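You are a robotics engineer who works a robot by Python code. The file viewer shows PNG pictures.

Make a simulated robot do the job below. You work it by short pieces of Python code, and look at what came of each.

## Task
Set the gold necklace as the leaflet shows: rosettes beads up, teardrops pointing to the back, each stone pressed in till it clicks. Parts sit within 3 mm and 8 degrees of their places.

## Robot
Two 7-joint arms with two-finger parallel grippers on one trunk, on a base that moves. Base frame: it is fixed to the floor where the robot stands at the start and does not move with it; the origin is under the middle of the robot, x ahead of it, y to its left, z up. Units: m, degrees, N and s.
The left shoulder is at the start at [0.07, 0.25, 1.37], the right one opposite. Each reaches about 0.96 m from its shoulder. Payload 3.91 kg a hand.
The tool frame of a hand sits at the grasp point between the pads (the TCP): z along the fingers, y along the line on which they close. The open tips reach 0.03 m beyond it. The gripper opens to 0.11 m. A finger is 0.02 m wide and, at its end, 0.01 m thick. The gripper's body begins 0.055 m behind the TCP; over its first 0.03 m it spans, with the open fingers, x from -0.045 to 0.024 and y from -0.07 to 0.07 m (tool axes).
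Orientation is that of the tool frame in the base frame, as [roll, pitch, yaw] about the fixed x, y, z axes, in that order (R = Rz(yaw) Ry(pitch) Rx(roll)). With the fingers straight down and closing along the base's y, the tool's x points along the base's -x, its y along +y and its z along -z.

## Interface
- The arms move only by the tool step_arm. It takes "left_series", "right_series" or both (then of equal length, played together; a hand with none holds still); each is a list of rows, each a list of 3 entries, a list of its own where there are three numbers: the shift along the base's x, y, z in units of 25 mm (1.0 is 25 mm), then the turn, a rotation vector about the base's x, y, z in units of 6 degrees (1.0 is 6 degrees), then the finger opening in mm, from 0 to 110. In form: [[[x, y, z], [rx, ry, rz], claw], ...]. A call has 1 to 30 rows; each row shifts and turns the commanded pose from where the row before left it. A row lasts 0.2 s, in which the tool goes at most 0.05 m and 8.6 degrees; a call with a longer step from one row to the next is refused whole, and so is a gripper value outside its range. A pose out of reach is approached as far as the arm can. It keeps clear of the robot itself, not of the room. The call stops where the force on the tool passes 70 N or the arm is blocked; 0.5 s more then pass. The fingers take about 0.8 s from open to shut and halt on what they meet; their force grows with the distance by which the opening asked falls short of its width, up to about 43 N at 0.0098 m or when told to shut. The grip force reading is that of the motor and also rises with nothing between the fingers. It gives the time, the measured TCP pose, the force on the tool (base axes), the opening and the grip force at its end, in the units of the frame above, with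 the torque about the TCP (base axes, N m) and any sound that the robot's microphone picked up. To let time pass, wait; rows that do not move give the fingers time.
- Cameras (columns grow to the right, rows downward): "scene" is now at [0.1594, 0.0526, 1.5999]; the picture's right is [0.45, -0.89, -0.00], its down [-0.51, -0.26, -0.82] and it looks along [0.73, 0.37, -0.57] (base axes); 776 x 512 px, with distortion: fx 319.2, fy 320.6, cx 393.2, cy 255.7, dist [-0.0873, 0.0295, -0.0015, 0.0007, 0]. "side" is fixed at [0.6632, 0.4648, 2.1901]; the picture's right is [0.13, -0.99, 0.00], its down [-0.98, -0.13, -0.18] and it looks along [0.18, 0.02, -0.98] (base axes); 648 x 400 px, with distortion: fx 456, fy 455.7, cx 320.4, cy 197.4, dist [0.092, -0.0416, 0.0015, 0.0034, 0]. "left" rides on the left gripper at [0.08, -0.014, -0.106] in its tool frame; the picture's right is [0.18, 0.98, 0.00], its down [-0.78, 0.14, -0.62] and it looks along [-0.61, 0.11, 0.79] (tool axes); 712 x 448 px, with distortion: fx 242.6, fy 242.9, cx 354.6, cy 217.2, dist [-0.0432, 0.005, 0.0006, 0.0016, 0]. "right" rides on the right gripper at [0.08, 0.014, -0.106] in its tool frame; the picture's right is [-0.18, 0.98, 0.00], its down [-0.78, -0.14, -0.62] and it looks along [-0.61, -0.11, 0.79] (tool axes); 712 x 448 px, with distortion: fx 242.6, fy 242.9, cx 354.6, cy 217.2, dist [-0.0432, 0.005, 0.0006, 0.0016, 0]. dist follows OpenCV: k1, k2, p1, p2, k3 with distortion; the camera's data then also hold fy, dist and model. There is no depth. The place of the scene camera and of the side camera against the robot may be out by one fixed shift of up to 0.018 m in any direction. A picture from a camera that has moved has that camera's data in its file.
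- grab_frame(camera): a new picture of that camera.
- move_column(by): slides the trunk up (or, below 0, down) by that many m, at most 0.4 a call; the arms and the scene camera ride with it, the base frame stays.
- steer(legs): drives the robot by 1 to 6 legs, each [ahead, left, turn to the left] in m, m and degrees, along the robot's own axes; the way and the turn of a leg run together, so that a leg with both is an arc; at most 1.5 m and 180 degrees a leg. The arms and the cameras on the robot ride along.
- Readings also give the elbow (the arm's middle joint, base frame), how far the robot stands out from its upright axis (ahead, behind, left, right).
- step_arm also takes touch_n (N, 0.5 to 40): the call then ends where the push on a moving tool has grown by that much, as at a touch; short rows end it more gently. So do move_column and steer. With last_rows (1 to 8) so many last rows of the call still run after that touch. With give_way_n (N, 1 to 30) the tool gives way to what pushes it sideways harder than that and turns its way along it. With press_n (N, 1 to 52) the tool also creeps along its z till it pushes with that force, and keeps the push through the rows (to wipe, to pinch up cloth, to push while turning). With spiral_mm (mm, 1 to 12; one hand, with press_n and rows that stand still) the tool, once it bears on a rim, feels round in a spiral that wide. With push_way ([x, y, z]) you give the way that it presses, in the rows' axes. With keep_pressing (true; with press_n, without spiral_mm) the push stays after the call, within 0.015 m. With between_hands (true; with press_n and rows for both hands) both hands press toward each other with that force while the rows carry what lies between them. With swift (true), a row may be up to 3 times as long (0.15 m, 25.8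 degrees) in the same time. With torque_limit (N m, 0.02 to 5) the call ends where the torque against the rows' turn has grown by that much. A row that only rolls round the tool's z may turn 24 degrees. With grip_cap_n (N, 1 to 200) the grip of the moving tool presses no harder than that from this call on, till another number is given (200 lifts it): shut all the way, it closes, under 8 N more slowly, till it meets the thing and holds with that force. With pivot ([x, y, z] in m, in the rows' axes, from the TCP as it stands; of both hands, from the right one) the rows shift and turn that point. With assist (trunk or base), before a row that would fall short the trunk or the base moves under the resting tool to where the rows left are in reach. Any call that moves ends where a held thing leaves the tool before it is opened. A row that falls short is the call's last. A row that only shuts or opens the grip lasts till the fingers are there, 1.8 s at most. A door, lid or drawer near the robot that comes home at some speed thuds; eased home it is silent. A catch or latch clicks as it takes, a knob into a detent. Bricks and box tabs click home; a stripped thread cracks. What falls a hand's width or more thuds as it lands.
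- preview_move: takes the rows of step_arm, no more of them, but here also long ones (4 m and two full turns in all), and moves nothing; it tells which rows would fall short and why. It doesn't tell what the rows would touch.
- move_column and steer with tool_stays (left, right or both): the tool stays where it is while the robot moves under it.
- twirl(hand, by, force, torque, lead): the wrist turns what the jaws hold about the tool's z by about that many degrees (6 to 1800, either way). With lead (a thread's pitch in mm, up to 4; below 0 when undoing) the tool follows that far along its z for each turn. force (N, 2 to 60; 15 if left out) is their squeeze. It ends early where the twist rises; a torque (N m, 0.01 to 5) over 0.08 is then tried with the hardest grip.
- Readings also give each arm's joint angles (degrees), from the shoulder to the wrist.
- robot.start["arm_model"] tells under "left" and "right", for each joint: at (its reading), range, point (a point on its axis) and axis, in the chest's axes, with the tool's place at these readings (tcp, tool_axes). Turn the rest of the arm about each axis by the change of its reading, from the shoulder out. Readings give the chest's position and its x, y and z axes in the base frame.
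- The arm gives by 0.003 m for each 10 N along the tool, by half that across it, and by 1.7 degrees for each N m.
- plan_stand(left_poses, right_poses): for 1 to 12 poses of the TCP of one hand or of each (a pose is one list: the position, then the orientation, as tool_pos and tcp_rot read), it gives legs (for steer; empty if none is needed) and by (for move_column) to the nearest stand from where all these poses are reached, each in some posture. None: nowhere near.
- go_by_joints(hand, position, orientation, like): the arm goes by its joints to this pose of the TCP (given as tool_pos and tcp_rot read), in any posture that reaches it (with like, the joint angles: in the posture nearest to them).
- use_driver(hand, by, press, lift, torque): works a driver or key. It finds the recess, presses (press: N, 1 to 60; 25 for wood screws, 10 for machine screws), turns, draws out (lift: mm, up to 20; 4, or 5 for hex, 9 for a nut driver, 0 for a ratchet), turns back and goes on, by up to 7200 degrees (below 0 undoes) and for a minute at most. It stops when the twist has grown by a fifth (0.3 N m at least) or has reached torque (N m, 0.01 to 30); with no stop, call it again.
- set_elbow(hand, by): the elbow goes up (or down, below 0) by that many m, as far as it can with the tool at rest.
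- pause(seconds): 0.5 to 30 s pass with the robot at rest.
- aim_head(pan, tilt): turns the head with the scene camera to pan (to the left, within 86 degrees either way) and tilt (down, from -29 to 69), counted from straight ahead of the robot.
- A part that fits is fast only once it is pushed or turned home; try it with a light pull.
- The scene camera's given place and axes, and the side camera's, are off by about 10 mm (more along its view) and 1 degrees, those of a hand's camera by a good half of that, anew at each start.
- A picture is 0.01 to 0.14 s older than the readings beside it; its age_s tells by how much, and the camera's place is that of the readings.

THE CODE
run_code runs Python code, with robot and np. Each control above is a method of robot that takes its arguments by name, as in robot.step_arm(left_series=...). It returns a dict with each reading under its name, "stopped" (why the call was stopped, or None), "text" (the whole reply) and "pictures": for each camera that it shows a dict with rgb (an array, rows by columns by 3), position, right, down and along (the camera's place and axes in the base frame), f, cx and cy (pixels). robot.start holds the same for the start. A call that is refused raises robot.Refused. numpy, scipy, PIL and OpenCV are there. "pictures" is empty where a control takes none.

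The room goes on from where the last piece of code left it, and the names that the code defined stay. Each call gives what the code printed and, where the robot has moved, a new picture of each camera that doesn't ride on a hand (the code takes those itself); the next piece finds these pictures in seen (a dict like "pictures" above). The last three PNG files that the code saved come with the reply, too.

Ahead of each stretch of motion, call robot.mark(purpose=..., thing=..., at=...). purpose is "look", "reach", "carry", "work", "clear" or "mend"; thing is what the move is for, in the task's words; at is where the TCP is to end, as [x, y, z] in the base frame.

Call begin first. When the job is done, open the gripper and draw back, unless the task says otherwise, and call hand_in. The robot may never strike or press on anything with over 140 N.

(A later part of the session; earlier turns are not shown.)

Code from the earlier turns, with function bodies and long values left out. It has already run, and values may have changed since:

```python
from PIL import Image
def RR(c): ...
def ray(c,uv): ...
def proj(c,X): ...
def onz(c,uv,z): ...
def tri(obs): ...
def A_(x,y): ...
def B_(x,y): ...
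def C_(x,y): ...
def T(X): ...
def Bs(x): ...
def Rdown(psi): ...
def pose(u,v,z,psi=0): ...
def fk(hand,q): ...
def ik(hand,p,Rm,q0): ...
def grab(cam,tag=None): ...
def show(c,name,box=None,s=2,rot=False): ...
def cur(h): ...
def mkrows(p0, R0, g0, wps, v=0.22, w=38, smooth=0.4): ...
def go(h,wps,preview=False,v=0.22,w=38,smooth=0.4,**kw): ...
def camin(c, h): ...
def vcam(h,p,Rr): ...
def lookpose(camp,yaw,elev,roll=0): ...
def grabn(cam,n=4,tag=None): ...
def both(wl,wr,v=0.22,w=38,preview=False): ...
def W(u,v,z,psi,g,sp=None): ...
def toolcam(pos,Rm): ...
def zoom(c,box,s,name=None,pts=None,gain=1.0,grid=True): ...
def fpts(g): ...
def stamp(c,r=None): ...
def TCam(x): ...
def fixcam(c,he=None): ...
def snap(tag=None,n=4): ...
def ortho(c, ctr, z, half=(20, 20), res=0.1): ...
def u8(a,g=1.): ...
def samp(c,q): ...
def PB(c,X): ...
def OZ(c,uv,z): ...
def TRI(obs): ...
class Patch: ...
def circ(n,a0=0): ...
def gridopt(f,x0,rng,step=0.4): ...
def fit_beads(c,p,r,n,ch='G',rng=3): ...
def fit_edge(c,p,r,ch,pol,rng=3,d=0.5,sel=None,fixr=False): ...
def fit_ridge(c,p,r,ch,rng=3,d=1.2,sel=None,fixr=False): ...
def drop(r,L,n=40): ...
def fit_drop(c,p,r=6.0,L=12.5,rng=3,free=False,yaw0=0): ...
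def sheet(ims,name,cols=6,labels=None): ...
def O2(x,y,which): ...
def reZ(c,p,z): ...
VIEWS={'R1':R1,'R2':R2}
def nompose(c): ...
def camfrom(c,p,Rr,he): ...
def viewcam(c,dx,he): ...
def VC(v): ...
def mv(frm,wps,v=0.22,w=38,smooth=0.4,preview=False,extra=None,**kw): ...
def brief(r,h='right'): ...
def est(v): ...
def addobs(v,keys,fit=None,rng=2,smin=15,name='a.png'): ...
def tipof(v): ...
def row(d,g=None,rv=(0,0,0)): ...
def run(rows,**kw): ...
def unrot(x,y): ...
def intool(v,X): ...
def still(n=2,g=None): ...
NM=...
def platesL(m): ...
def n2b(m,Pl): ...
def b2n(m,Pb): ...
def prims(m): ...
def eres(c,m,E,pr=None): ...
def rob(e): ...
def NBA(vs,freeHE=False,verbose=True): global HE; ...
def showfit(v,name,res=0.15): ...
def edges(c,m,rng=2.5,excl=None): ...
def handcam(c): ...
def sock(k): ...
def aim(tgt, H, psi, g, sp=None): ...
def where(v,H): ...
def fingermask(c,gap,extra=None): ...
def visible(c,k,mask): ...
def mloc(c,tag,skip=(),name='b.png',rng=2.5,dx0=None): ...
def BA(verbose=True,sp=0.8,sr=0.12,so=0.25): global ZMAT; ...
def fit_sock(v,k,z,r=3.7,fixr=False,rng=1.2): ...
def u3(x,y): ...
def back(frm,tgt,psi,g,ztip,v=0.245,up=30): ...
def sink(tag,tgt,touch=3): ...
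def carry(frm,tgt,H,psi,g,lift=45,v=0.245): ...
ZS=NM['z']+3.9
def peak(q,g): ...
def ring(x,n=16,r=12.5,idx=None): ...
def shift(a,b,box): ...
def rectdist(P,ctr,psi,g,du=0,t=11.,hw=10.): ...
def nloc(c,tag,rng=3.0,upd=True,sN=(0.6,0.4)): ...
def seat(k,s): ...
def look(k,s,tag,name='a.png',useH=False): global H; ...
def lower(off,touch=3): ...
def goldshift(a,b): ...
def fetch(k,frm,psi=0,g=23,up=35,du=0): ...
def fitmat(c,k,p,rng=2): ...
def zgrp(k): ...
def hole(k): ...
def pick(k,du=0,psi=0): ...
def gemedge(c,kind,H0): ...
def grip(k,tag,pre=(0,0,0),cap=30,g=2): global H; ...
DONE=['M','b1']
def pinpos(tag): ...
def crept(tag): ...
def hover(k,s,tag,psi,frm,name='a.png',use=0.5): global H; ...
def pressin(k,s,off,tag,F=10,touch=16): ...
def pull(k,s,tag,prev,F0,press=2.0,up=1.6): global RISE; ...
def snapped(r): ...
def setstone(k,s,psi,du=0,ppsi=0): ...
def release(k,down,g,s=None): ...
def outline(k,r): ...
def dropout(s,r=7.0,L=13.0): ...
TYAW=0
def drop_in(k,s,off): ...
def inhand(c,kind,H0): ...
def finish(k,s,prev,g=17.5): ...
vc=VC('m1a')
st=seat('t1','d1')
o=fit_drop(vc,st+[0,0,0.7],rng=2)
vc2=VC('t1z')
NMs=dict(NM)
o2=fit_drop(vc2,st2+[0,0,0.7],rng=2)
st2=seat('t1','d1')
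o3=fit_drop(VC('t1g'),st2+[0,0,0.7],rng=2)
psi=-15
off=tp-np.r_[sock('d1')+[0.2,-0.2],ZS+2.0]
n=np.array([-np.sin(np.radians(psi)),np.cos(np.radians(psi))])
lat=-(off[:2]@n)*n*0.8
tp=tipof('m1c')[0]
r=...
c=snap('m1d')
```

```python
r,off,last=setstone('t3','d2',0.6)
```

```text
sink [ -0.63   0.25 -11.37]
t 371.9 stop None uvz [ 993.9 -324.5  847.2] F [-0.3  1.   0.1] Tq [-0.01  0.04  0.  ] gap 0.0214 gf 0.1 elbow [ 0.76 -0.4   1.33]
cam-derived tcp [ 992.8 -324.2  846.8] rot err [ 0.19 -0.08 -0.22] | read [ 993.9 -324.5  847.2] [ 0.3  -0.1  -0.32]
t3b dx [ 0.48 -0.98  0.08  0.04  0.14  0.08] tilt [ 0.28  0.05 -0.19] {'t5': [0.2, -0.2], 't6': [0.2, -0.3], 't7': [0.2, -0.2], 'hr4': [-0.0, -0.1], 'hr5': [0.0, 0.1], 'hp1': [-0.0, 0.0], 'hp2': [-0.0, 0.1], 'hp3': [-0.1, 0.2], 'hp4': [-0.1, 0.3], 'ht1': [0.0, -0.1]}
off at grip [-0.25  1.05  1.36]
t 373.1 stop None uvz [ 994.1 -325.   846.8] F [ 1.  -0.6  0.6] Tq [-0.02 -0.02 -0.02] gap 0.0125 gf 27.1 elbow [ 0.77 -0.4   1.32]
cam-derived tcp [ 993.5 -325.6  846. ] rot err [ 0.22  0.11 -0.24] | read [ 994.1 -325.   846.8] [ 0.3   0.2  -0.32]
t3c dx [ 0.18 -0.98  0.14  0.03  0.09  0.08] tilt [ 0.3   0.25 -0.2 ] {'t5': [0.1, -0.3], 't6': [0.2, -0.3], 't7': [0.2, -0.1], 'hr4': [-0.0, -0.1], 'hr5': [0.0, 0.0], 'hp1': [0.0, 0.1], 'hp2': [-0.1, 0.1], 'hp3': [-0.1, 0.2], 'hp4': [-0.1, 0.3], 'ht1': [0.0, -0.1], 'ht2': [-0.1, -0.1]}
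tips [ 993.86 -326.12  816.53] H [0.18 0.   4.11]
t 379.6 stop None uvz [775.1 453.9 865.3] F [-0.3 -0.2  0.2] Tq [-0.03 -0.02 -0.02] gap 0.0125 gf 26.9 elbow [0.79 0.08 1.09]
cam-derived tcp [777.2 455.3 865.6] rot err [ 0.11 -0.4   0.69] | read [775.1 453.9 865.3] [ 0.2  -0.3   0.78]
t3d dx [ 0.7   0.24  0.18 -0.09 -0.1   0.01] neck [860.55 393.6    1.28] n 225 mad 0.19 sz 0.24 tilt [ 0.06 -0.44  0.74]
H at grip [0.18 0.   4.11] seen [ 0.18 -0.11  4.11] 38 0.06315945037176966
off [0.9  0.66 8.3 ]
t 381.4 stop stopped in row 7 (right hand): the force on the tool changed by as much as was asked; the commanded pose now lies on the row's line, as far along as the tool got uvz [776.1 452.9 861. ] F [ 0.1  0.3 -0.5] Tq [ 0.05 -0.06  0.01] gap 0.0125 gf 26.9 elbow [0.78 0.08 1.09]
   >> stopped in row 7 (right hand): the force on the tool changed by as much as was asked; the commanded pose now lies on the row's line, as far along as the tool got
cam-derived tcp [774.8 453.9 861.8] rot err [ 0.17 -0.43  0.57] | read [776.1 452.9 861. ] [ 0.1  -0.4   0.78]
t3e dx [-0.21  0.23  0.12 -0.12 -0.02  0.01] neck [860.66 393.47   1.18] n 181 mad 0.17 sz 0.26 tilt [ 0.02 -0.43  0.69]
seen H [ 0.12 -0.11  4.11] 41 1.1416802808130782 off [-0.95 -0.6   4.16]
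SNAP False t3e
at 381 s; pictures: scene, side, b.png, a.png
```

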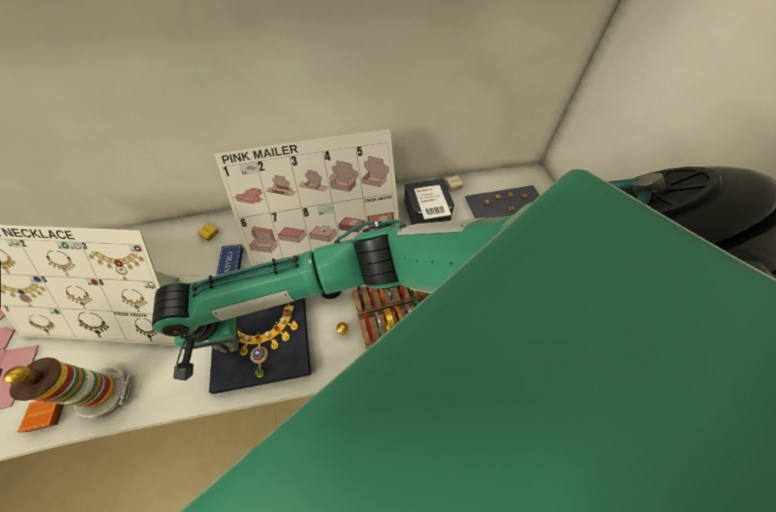

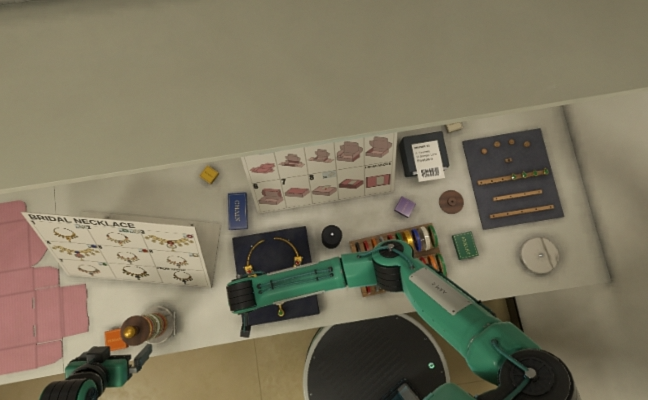

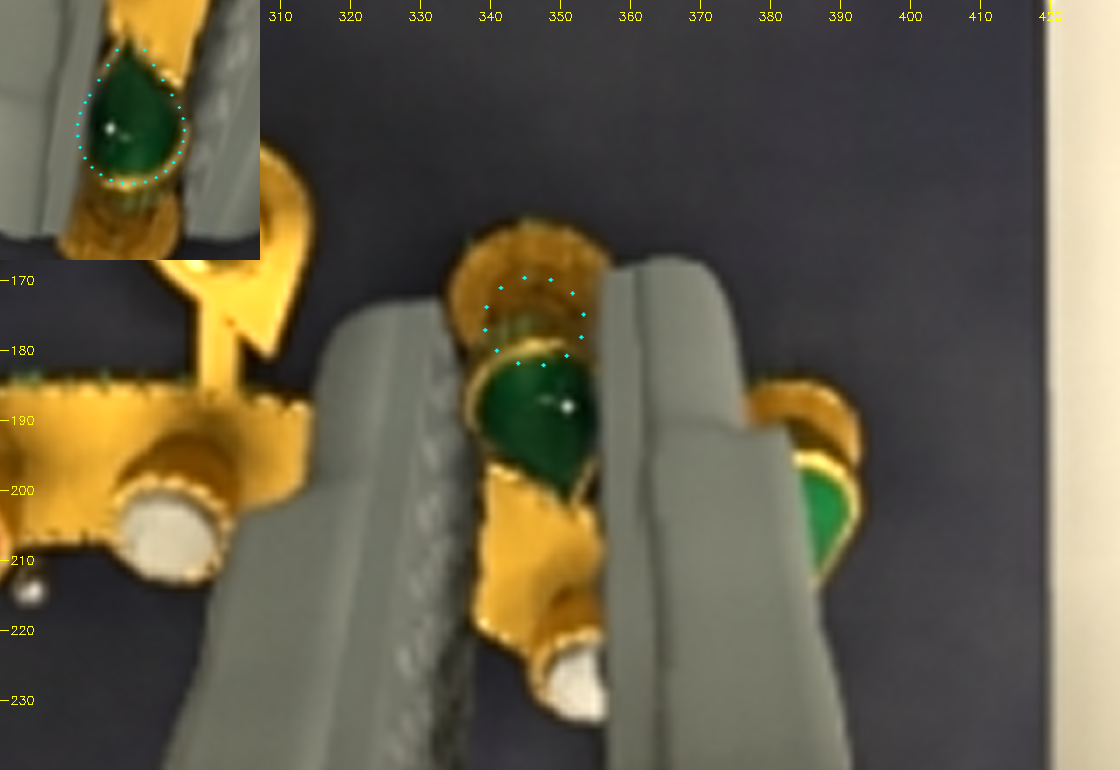

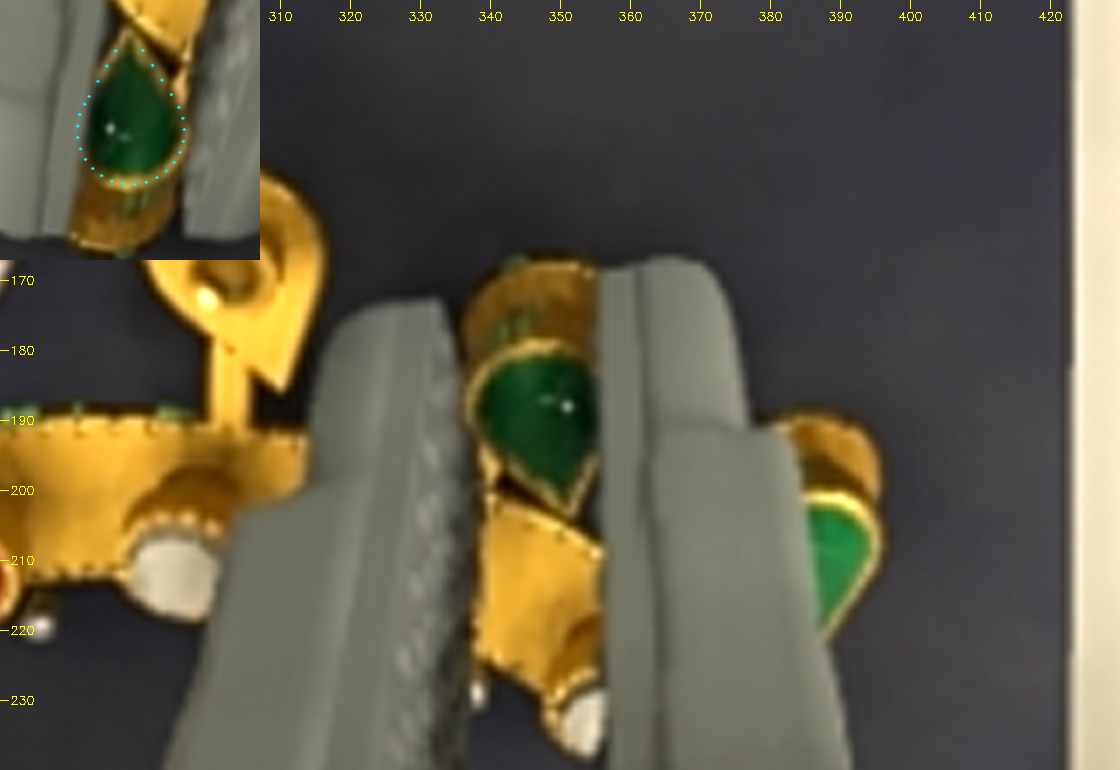

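```python
def retry(k,s,off,tag):
    d=-(off[:2]-[0.3,0]); n=int(np.ceil(off[2]+0.5))
    r=run([row((d[0]*.9,d[1]*.9,0.2))]+[row((0,0,-1.0))]*n,touch_n=3.5); off=look(k,s,tag); last=tag
    if not snapped(r) and np.linalg.norm(off[:2]-[0.3,0])<0.7 and off[2]<3.0:
        r,off=pressin(k,s,off,k+'g'); last=k+'g'
    print('SNAP',snapped(r),last); return r,off,last
r,off,last=retry('t3','d2',off,'t3h')
```

```text
t 383.4 stop stopped in row 6 (right hand): the force on the tool changed by as much as was asked; the commanded pose now lies on the row's line, as far along as the tool got uvz [775.5 453.2 857.7] F [-0.2 -1.1  0.6] Tq [ 0.01  0.02 -0.04] gap 0.0125 gf 26.8 elbow [0.78 0.08 1.09]
   >> heard: snap
   >> stopped in row 6 (right hand): the force on the tool changed by as much as was asked; the commanded pose now lies on the row's line, as far along as the tool got
cam-derived tcp [775.5 454.7 857.8] rot err [ 0.09 -0.34  0.74] | read [775.5 453.2 857.7] [ 0.1  -0.3   0.68]
t3h dx [ 0.56  0.18  0.21 -0.12 -0.06  0.01] neck [860.35 393.37   1.26] n 174 mad 0.14 sz 0.25 tilt [-0.02 -0.38  0.72]
seen H [ 0.2  -0.19  4.11] 40 0.9791109843931506 off [0.23 0.09 0.59]
SNAP True t3h
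at 383 s; pictures: scene, side, a.png
```

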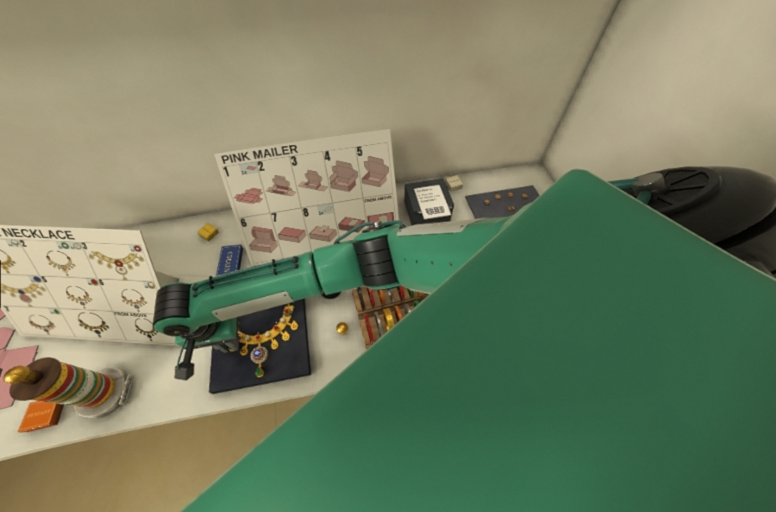

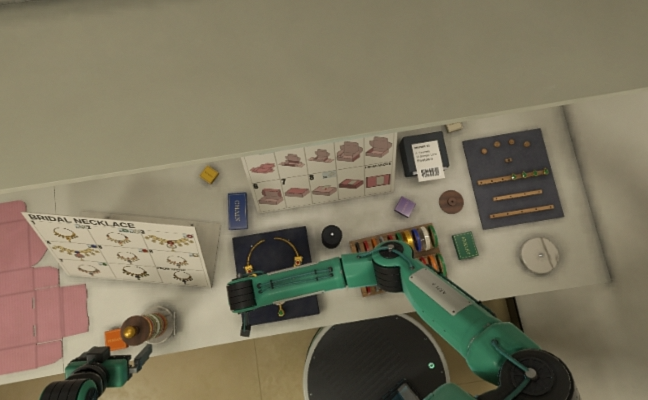

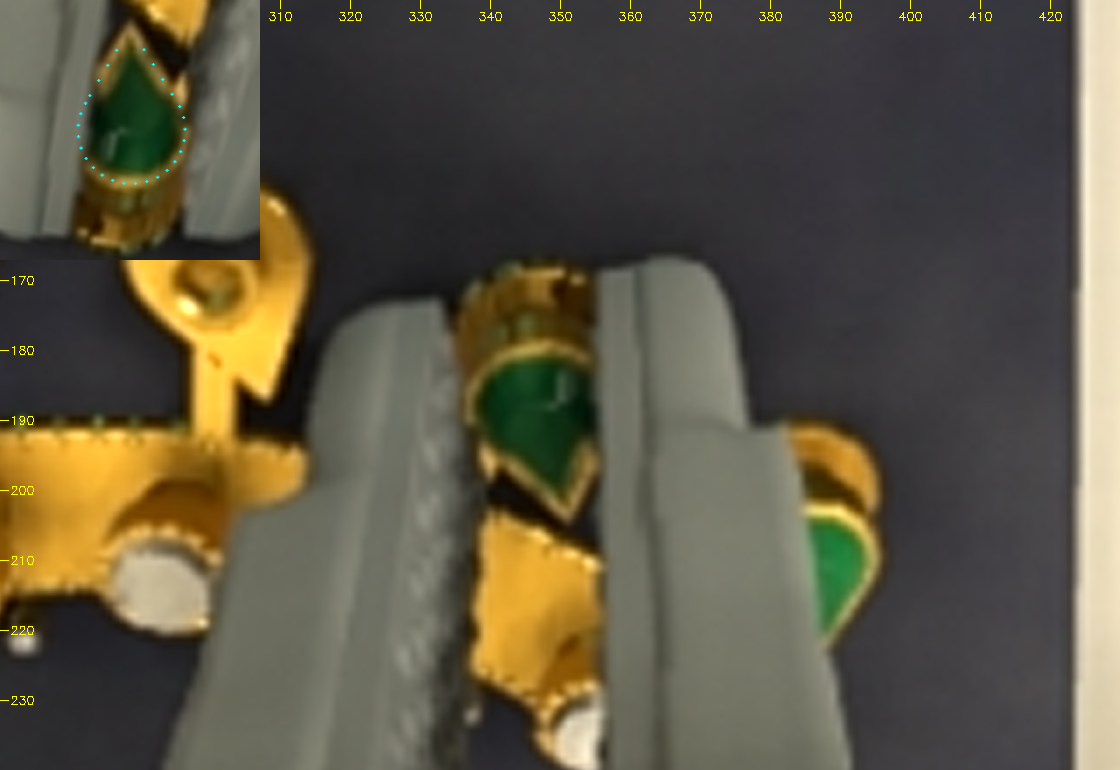

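```python
finish('t3','d2',last,g=18); sp_=fetch('t4','t3z',psi=-11,g=21.5,up=40)
```

```text
t 385.3 stop None uvz [775.7 453.  857.9] F [ 0.1 -0.1 -2. ] Tq [ 0.06  0.   -0.01] gap 0.0124 gf 26.6 elbow [0.78 0.08 1.09]
cam-derived tcp [776.9 455.4 857. ] rot err [-0.15 -0.3   0.62] | read [775.7 453.  857.9] [-0.3  -0.2   0.58]
hand rose -0.3 necklace shift in picture [ 0.08 -0.01] (a loose stone would give about 0.2 px)
t 386.9 stop None uvz [775.3 453.6 857.8] F [0.4 0.1 0.3] Tq [ 0.02 -0.01  0.02] gap 0.0177 gf 0.1 elbow [0.78 0.08 1.08]
cam-derived tcp [777.  455.6 856.4] rot err [-0.29 -0.25  0.81] | read [775.3 453.6 857.8] [-0.4  -0.2   0.58]
t3z dx [ 0.1  -0.07  0.8  -0.1  -0.05  0.  ] neck [860.19 393.48   1.2 ] n 175 mad 0.147 sz 0.25 tilt [-0.44 -0.28  0.7 ]
t3z necklace against pins {'c': [-2.1, -0.9], 'l': [-3.2, -0.5], 'r': [-0.9, -0.6]}
t 393.2 stop None uvz [ 993.4 -360.5  857. ] F [ 0.2  0.6 -0.4] Tq [-0.03 -0.    0.02] gap 0.0217 gf 0.0 elbow [ 0.76 -0.41  1.34]
cam-derived tcp [ 993.9 -358.9  856.9] rot err [  0.2    0.22 -11.11] | read [ 993.4 -360.5  857. ] [  0.22   0.18 -11.02]
t4a dx [ 1.31  0.29  1.4   0.04 -0.01 -0.01] tilt [  0.25   0.2  -11.07] {'t7': [0.4, -0.3], 'hr4': [0.0, -0.1], 'hr5': [0.0, -0.0], 'hp1': [-0.0, 0.0], 'hp2': [-0.1, 0.1], 'hp3': [-0.0, 0.2], 'hp4': [-0.1, 0.2], 'ht1': [0.1, -0.0], 'ht2': [-0.0, -0.1], 'ht3': [-0.1, -0.1]}
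[ 994.8617 -359.2883  828.3599] None
at 393 s; pictures: scene, side, b.png, a.png
```

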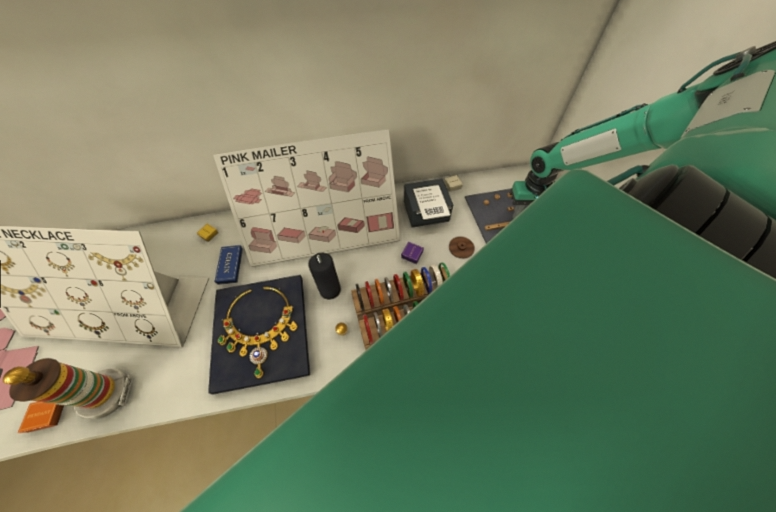

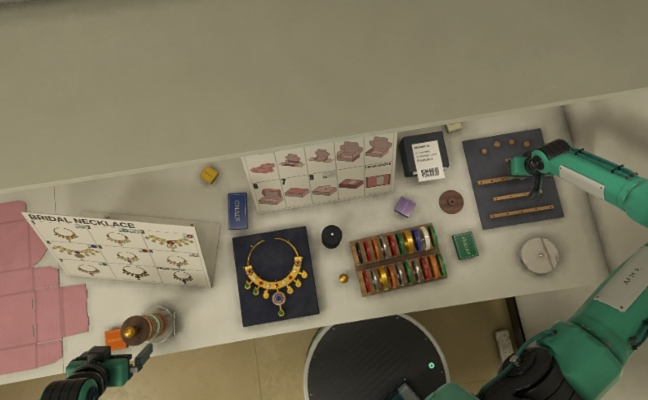

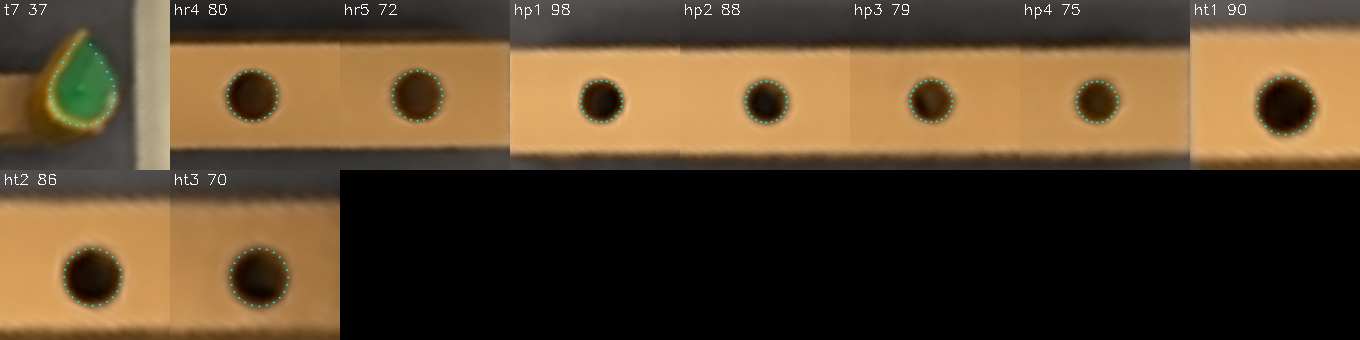

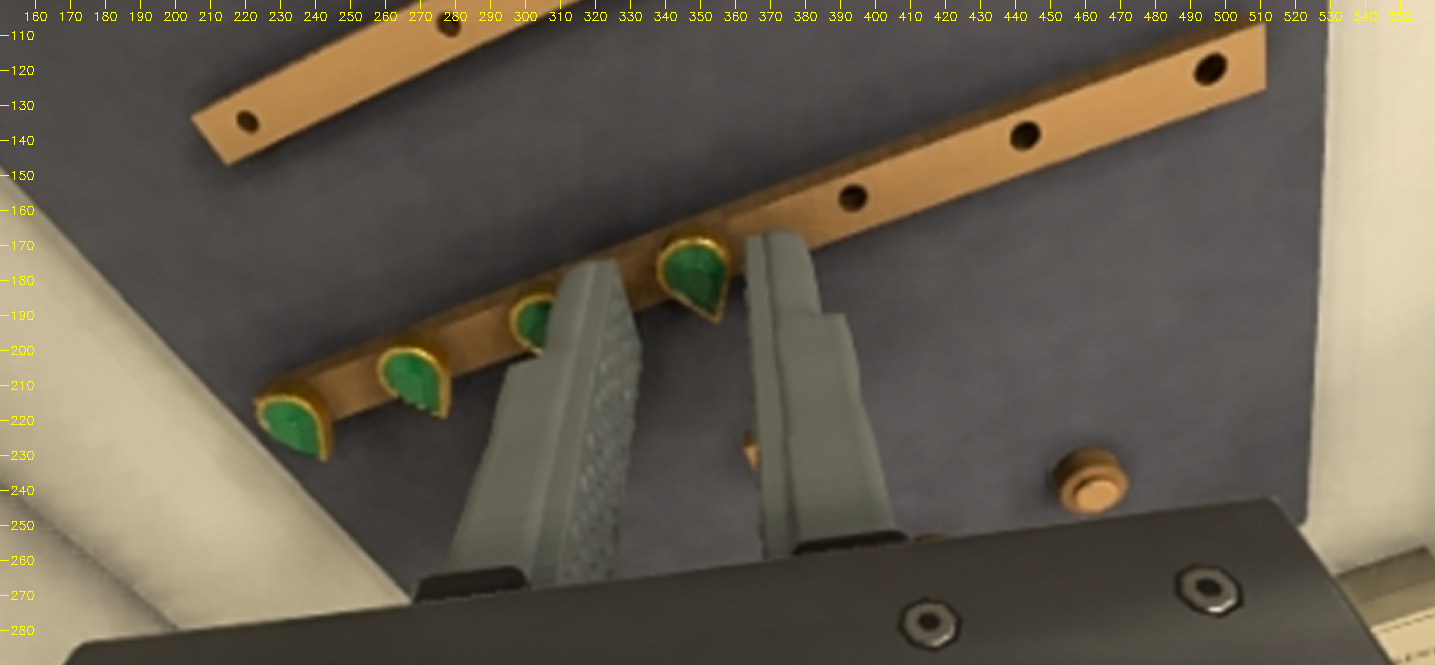

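```python
def setdrop(k,s,ppsi):
    global TYAW
    TYAW=-ppsi; pick(k,0,ppsi)
    off=hover(k,s,k+'d',ppsi+0.6*NM['yaw'],k+'c',name='b.png',use=0.4)
    assert np.abs(off[:2]).max()<3.0 and off[2]>4.2
    r=lower(off-[0.3,0,0]); off=look(k,s,k+'e'); last=k+'e'
    if not snapped(r) and np.linalg.norm(off[:2]-[0.3,0])<0.7 and off[2]<3.0:
        r,off=pressin(k,s,off,k+'g'); last=k+'g'
    print('SNAP',snapped(r),last); return r,off,last
r,off,last=setdrop('t4','d3',-11)
```

```text
sink [ -0.6    0.99 -11.76]
t 394.7 stop None uvz [ 993.6 -359.   845.7] F [-0.1  0.1  1.2] Tq [-0.02 -0.03 -0.01] gap 0.0217 gf 0.0 elbow [ 0.76 -0.4   1.32]
cam-derived tcp [ 993.3 -357.1  846.5] rot err [  0.2    0.23 -11.11] | read [ 993.6 -359.   845.7] [  0.22   0.18 -11.12]
t4b dx [0.5  0.12 0.38 0.04 0.01 0.06] tilt [  0.25   0.22 -11.06] {'t4': [0.3, -0.3], 't7': [0.3, -0.3], 'hr4': [-0.0, -0.1], 'hr5': [0.0, -0.0], 'hp1': [0.0, 0.1], 'hp2': [-0.0, 0.1], 'hp3': [-0.0, 0.1], 'hp4': [-0.0, 0.2], 'ht1': [0.1, -0.1], 'ht2': [-0.0, -0.0], 'ht3': [-0.1, -0.1]}
off at grip [-0.41  0.48  0.79]
t 396.1 stop None uvz [ 993.  -359.4  846.1] F [-0.  -0.1  0. ] Tq [-0.01 -0.06 -0.01] gap 0.0123 gf 26.6 elbow [ 0.76 -0.4   1.33]
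cam-derived tcp [ 992.2 -357.8  845.3] rot err [  0.22  -0.03 -11.13] | read [ 993.  -359.4  846.1] [  0.21   0.08 -11.22]
t4c dx [0.6  0.04 0.97 0.06 0.04 0.09] tilt [  0.27   0.07 -11.08] {'t6': [0.2, -0.4], 't7': [0.2, -0.2], 'hr4': [-0.0, -0.1], 'hr5': [0.0, 0.0], 'hp1': [0.0, 0.1], 'hp2': [-0.1, 0.1], 'hp3': [-0.0, 0.1], 'hp4': [-0.1, 0.2], 'ht1': [0.1, -0.1], 'ht2': [-0.0, -0.1], 'ht3': [-0.1, -0.1]}
tips [ 993.17 -358.42  816.65] H [1.04 0.   3.99]
t 402.4 stop None uvz [761.  427.2 867.2] F [-0.5 -0.2  0.3] Tq [-0.02  0.04 -0.01] gap 0.0123 gf 26.7 elbow [0.79 0.05 1.08]
cam-derived tcp [759.5 427.1 866.7] rot err [  0.24  -0.19 -10.07] | read [761.  427.2 867.2] [  0.2   -0.02 -10.22]
t4d dx [ 0.03  0.38  0.37 -0.11  0.01  0.01] neck [860.18 393.27   1.24] n 198 mad 0.171 sz 0.17 tilt [  0.11  -0.1  -10.13]
H at grip [1.04 0.   3.99] seen [ 0.18 -0.08  3.99] 34 12.012219899534076
off [-0.93  0.8   9.83]
t 404.4 stop stopped in row 8 (right hand): the force on the tool changed by as much as was asked; the commanded pose now lies on the row's line, as far along as the tool got uvz [761.3 426.8 859.5] F [ 0.1 -0.2  0.6] Tq [ 0.03  0.04 -0.01] gap 0.0123 gf 26.1 elbow [0.79 0.05 1.08]
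   >> stopped in row 8 (right hand): the force on the tool changed by as much as was asked; the commanded pose now lies on the row's line, as far along as the tool got
cam-derived tcp [762.  428.2 859.5] rot err [  0.26  -0.03 -10.16] | read [761.3 426.8 859.5] [  0.2   -0.02 -10.22]
t4e dx [ 0.17 -0.28  1.05 -0.11 -0.05  0.  ] neck [860.08 393.43   1.1 ] n 189 mad 0.165 sz 0.17 tilt [  0.13  -0.09 -10.19]
seen H [ 0.22 -0.11  3.99] 33 11.666799472277324 off [0.64 0.08 3.11]
SNAP False t4e
at 404 s; pictures: scene, side, b.png, a.png
```

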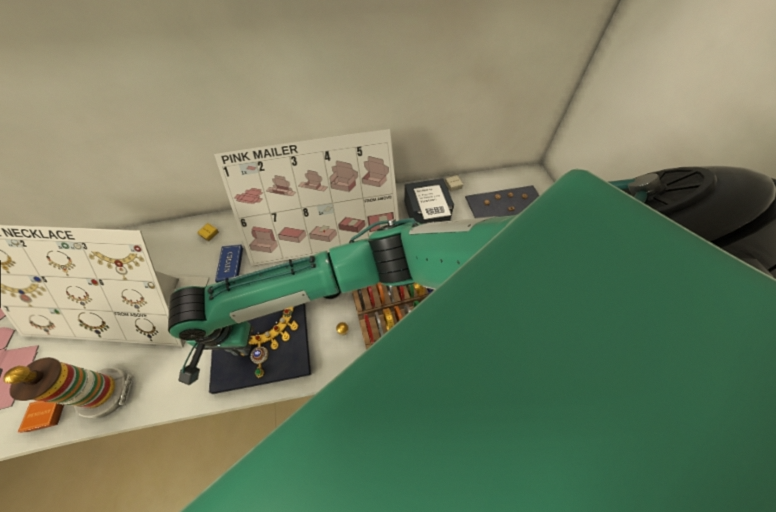

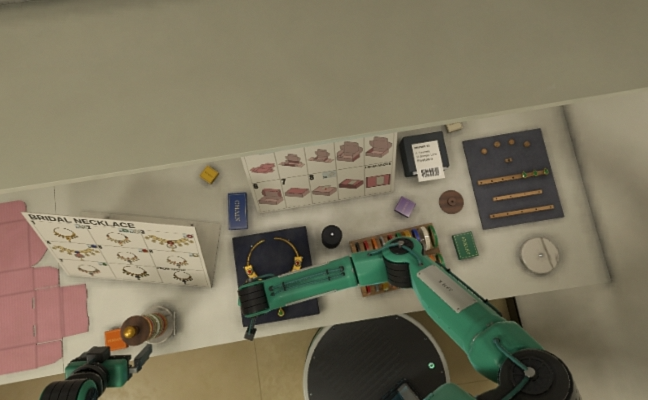

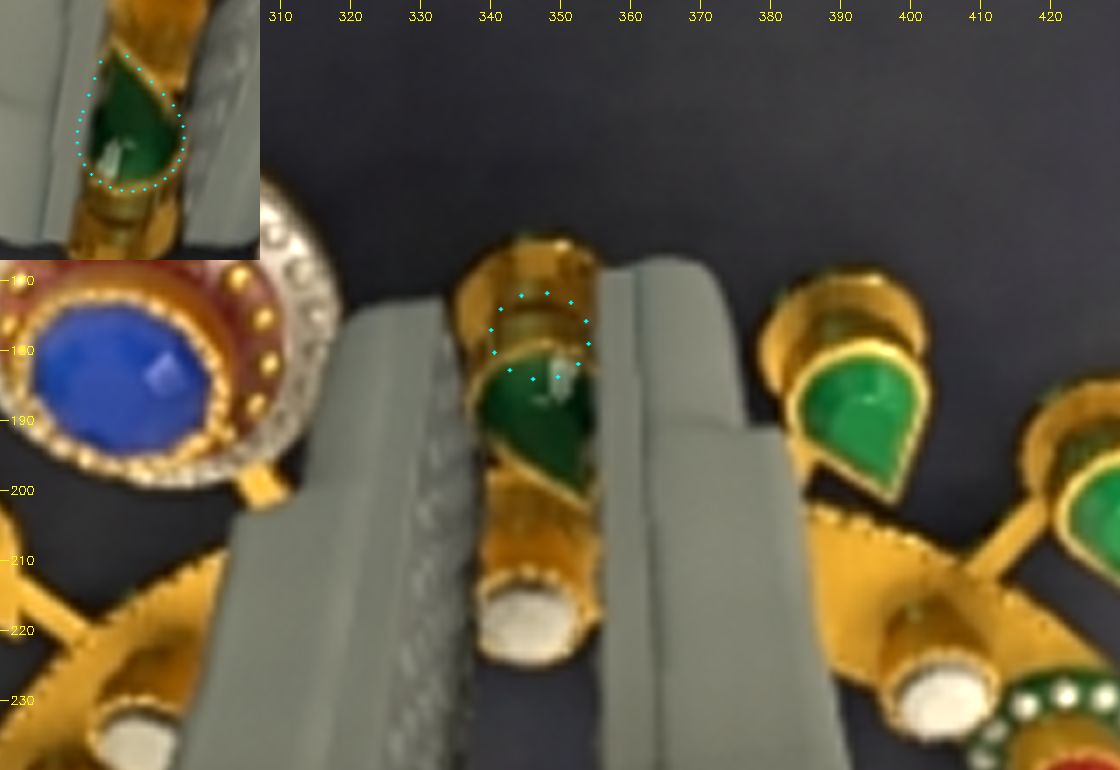

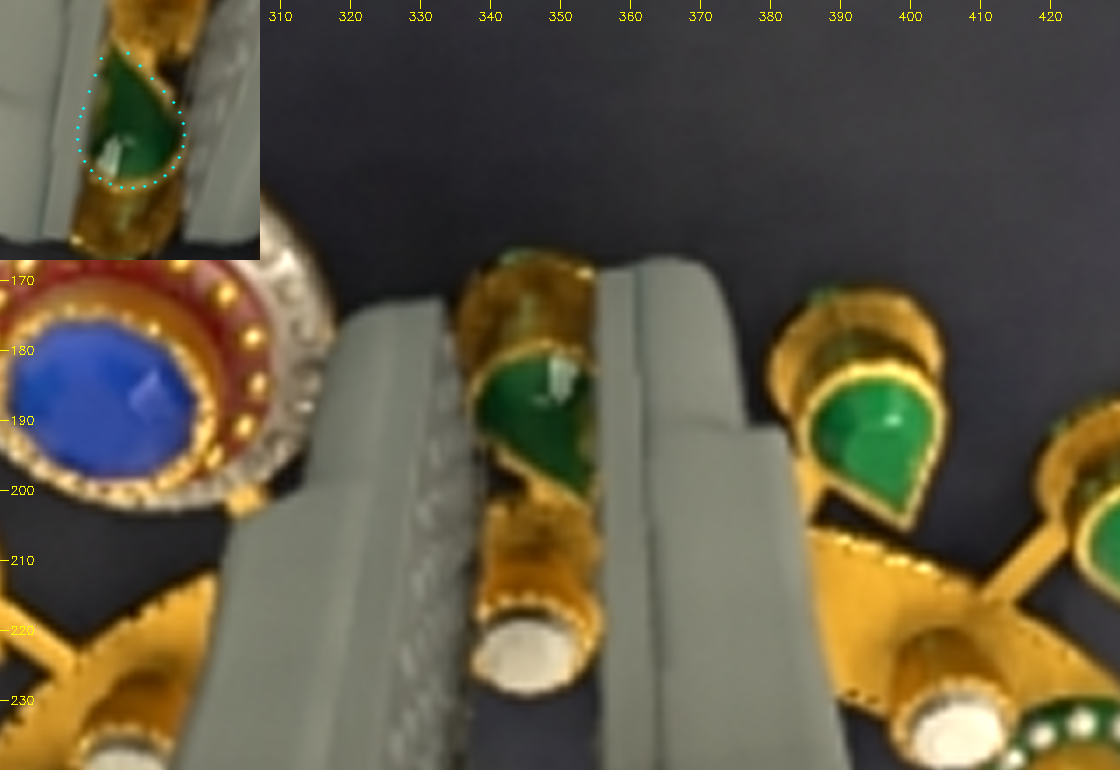

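```python
r,off=pressin('t4','d3',off*np.array([0.7,1,1]),'t4g',F=8); last='t4g'; print(snapped(r))
```

```text
t 406.2 stop None uvz [762.3 425.3 858.6] F [-0.3  0.3  7.6] Tq [-0.04  0.01 -0.03] gap 0.0123 gf 26.4 elbow [0.79 0.05 1.08]
   >> heard: snap
cam-derived tcp [762.  427.2 858.3] rot err [  0.27  -0.1  -10.22] | read [762.3 425.3 858.6] [  0.2   -0.02 -10.22]
t4g dx [-0.33  0.61 -0.01 -0.09 -0.03  0.02] neck [860.26 393.08   1.06] n 179 mad 0.171 sz 0.16 tilt [  0.15  -0.1  -10.19]
seen H [ 0.38 -0.31  3.99] 35 12.435405598489501 off [ 0.44 -0.    0.99]
True
at 406 s; pictures: scene, side, a.png
```

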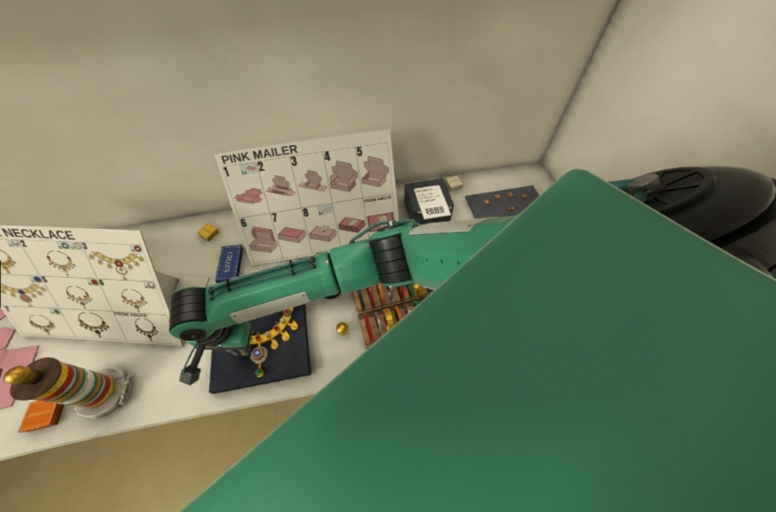

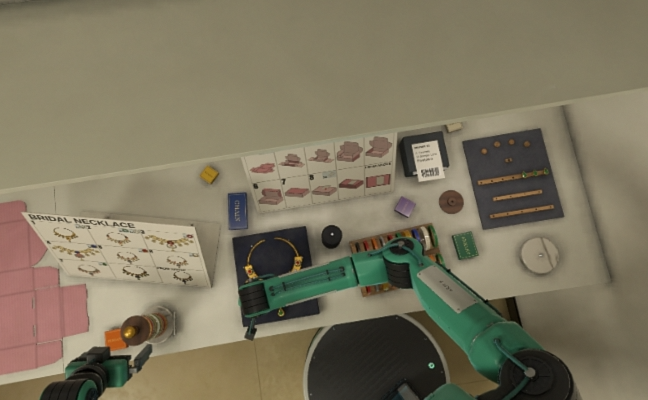

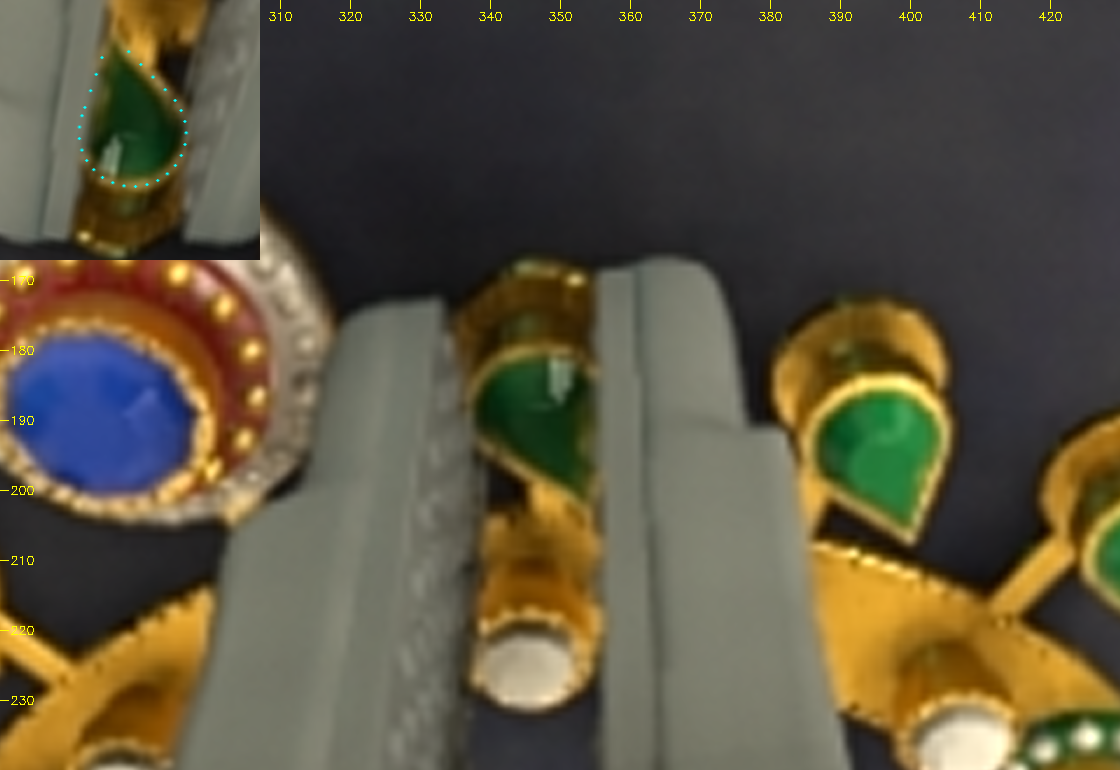

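```python
finish('t4','d3',last,g=17); sp_=fetch('t5','t4z',psi=7,g=21.5,up=40)
```

```text
t 407.3 stop None uvz [761.6 426.8 859.4] F [-0.5 -0.7 -2. ] Tq [ 0.03  0.03 -0.01] gap 0.0123 gf 26.8 elbow [0.79 0.05 1.08]
cam-derived tcp [761.9 428.  860. ] rot err [  0.16  -0.17 -10.21] | read [761.6 426.8 859.4] [  0.3   -0.03 -10.32]
hand rose 1.21 necklace shift in picture [ 0.03 -0.07] (a loose stone would give about -1.0 px)
t 408.8 stop None uvz [762.2 427.7 858.1] F [-0.5  0.9 -0.2] Tq [-0.01 -0.03 -0.03] gap 0.0173 gf 0.1 elbow [0.79 0.05 1.08]
cam-derived tcp [762.7 428.6 858.6] rot err [  0.02  -0.08 -10.2 ] | read [762.2 427.7 858.1] [  0.19  -0.12 -10.22]
t4z dx [-0.21 -0.63  0.22 -0.12 -0.02 -0.02] neck [860.59 394.07   0.81] n 178 mad 0.146 sz 0.16 tilt [ -0.01  -0.13 -10.23]
t4z necklace against pins {}
t 415.3 stop None uvz [ 993.7 -391.   857.5] F [-0.  -0.8  0. ] Tq [-0.02  0.02  0.04] gap 0.0211 gf 0.0 elbow [ 0.76 -0.4   1.34]
cam-derived tcp [ 993.6 -389.8  857.8] rot err [ 0.14 -0.1   7.02] | read [ 993.7 -391.   857.5] [ 0.01 -0.1   7.08]
t5a dx [ 0.98 -1.65  0.96  0.15 -0.04  0.06] tilt [ 0.22 -0.15  7.11] {'t5': [0.2, -0.1], 't7': [0.3, -0.2], 'hp1': [0.0, 0.1], 'hp2': [-0.0, 0.1], 'hp3': [-0.0, 0.2], 'hp4': [0.0, 0.1], 'ht1': [-0.1, -0.1], 'ht2': [-0.1, -0.2], 'ht3': [-0.1, -0.2]}
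[ 994.7019 -391.9124  828.6185] [ 994.7137 -390.4575  820.6393]
at 415 s; pictures: scene, side, b.png, a.png
```

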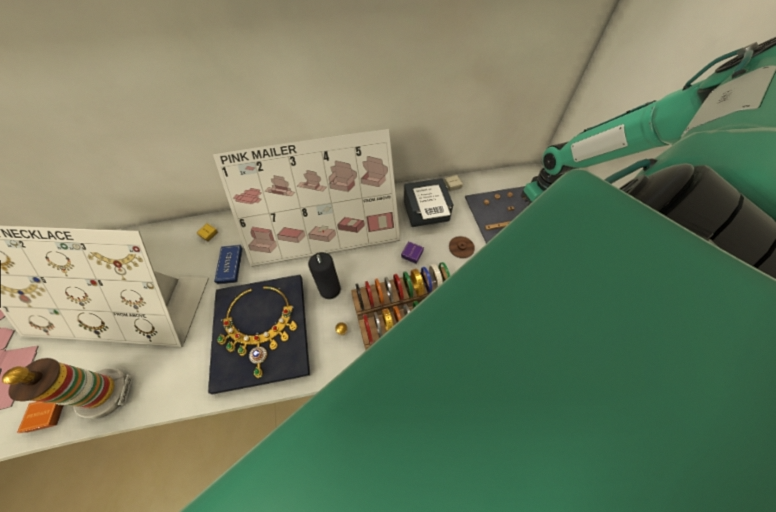

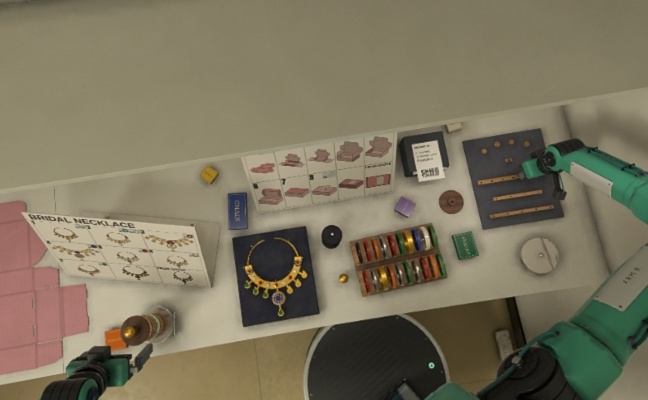

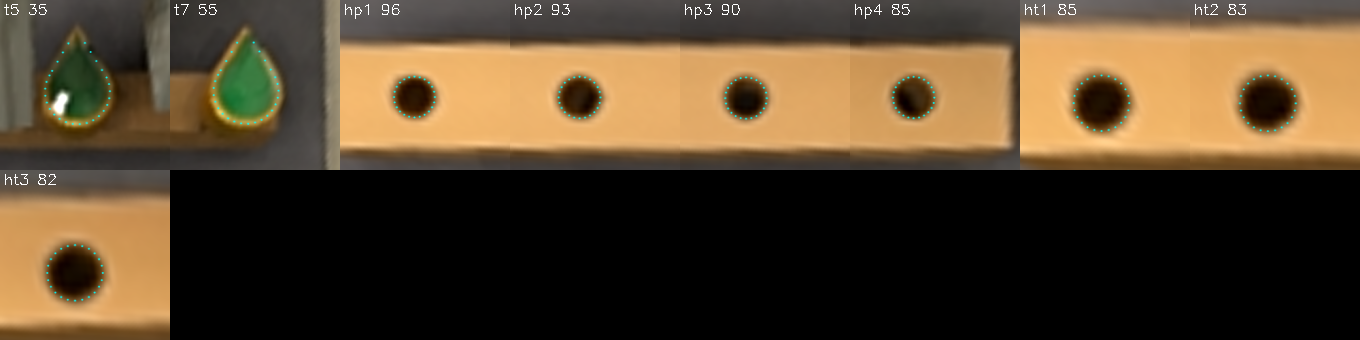

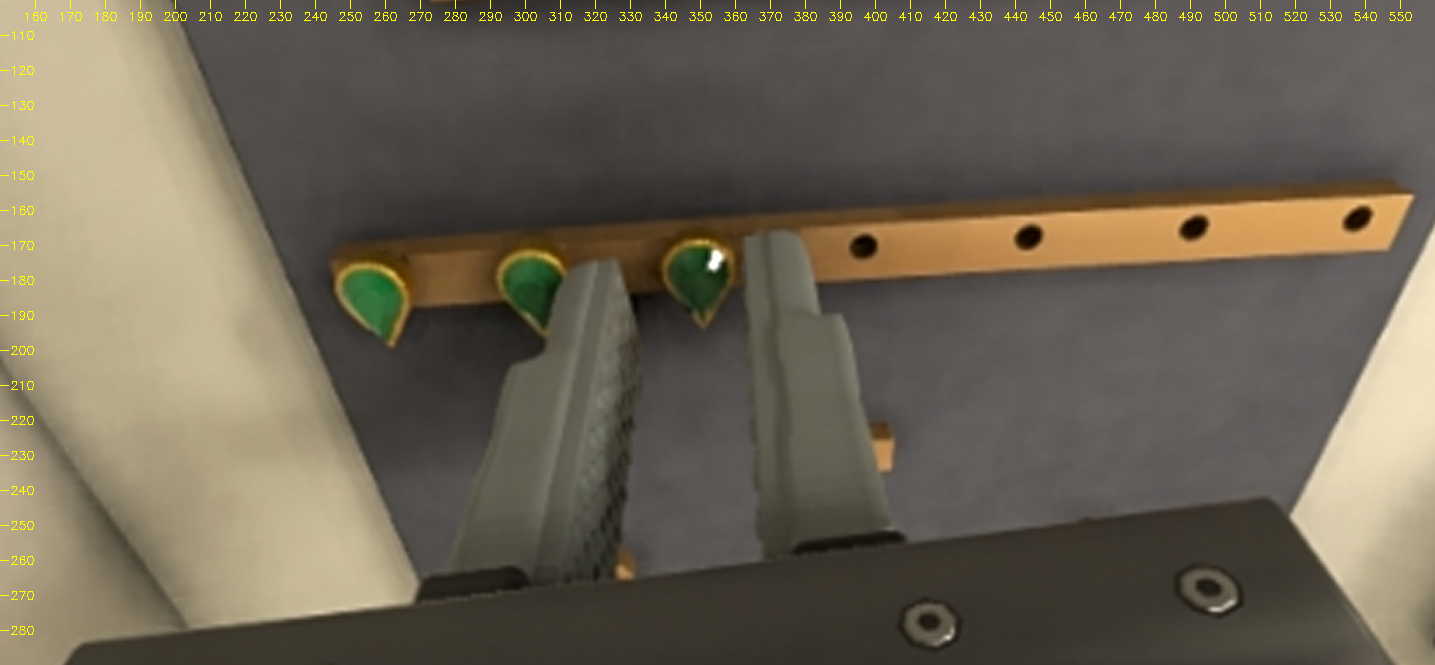

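```python
r,off,last=setdrop('t5','d7',7)
```

```text
sink [ -0.21   1.59 -12.02]
t 416.6 stop None uvz [ 993.9 -389.7  847.1] F [-0.2  0.6  0.2] Tq [ 0.02  0.   -0.01] gap 0.0211 gf 0.0 elbow [ 0.77 -0.4   1.33]
cam-derived tcp [ 993.7 -388.3  846.4] rot err [ 0.18 -0.09  7.03] | read [ 993.9 -389.7  847.1] [0.3  0.02 6.98]
t5b dx [ 0.76 -0.44 -0.13  0.11 -0.04  0.11] tilt [ 0.35 -0.08  7.12] {'t7': [0.2, -0.2], 'hp1': [0.0, 0.1], 'hp2': [-0.1, 0.1], 'hp3': [-0.0, 0.1], 'hp4': [0.0, 0.0], 'ht1': [0.0, -0.1], 'ht2': [-0.1, -0.1], 'ht3': [-0.0, -0.2]}
off at grip [0.1  1.1  0.92]
t 417.8 stop None uvz [ 993.7 -389.6  846.3] F [-0.  -0.1  0.1] Tq [-0.01  0.    0.03] gap 0.0125 gf 29.3 elbow [ 0.77 -0.4   1.33]
cam-derived tcp [ 994.8 -389.9  846. ] rot err [0.21 0.19 7.19] | read [ 993.7 -389.6  846.3] [0.19 0.21 7.18]
t5c dx [ 0.76 -1.05  0.16  0.15 -0.06 -0.02] tilt [0.34 0.12 7.17] {'t7': [0.3, -0.2], 'hp1': [-0.0, 0.1], 'hp2': [-0.1, 0.1], 'hp3': [0.0, 0.1], 'hp4': [0.1, 0.0], 'ht1': [-0.0, -0.1], 'ht2': [-0.1, -0.1], 'ht3': [-0.2, -0.2]}
tips [ 994.94 -390.62  816.32] H [-0.41  0.    4.32]
t 424.1 stop None uvz [799.3 309.1 863.9] F [ 0.3  0.  -0.1] Tq [-0.03  0.01  0.  ] gap 0.0127 gf 27.0 elbow [ 0.82 -0.06  1.08]
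cam-derived tcp [800.4 310.9 863.9] rot err [-0.3   0.06  7.17] | read [799.3 309.1 863.9] [-0.41  0.08  7.08]
t5d dx [-0.02  0.85  0.31 -0.06 -0.02  0.02] neck [860.6  393.6    0.86] n 226 mad 0.125 sz 0.27 tilt [-0.41  0.05  7.14]
H at grip [-0.41  0.    4.32] seen [-0.64 -0.09  4.32] 34 -5.689002096809073
off [-1.58  1.84  7.06]
t 426.4 stop stopped in row 9 (right hand): the force on the tool changed by as much as was asked; the commanded pose now lies on the row's line, as far along as the tool got uvz [802.9 307.7 857.3] F [-0.1 -0.9 -0.7] Tq [ 0.06  0.02 -0.02] gap 0.0127 gf 26.4 elbow [ 0.82 -0.06  1.08]
   >> heard: snap
   >> stopped in row 9 (right hand): the force on the tool changed by as much as was asked; the commanded pose now lies on the row's line, as far along as the tool got
cam-derived tcp [802.1 309.3 856.3] rot err [-0.4   0.07  6.94] | read [802.9 307.7 857.3] [-0.41  0.08  7.08]
t5e dx [-0.53  0.32  0.84  0.02 -0.04  0.02] neck [860.9  393.42   0.9 ] n 212 mad 0.141 sz 0.26 tilt [-0.39  0.03  7.03]
seen H [-0.69 -0.12  4.32] 36 -5.810052936421176 off [0.16 0.08 0.5 ]
SNAP True t5e
at 426 s; pictures: scene, side, b.png, a.png
```

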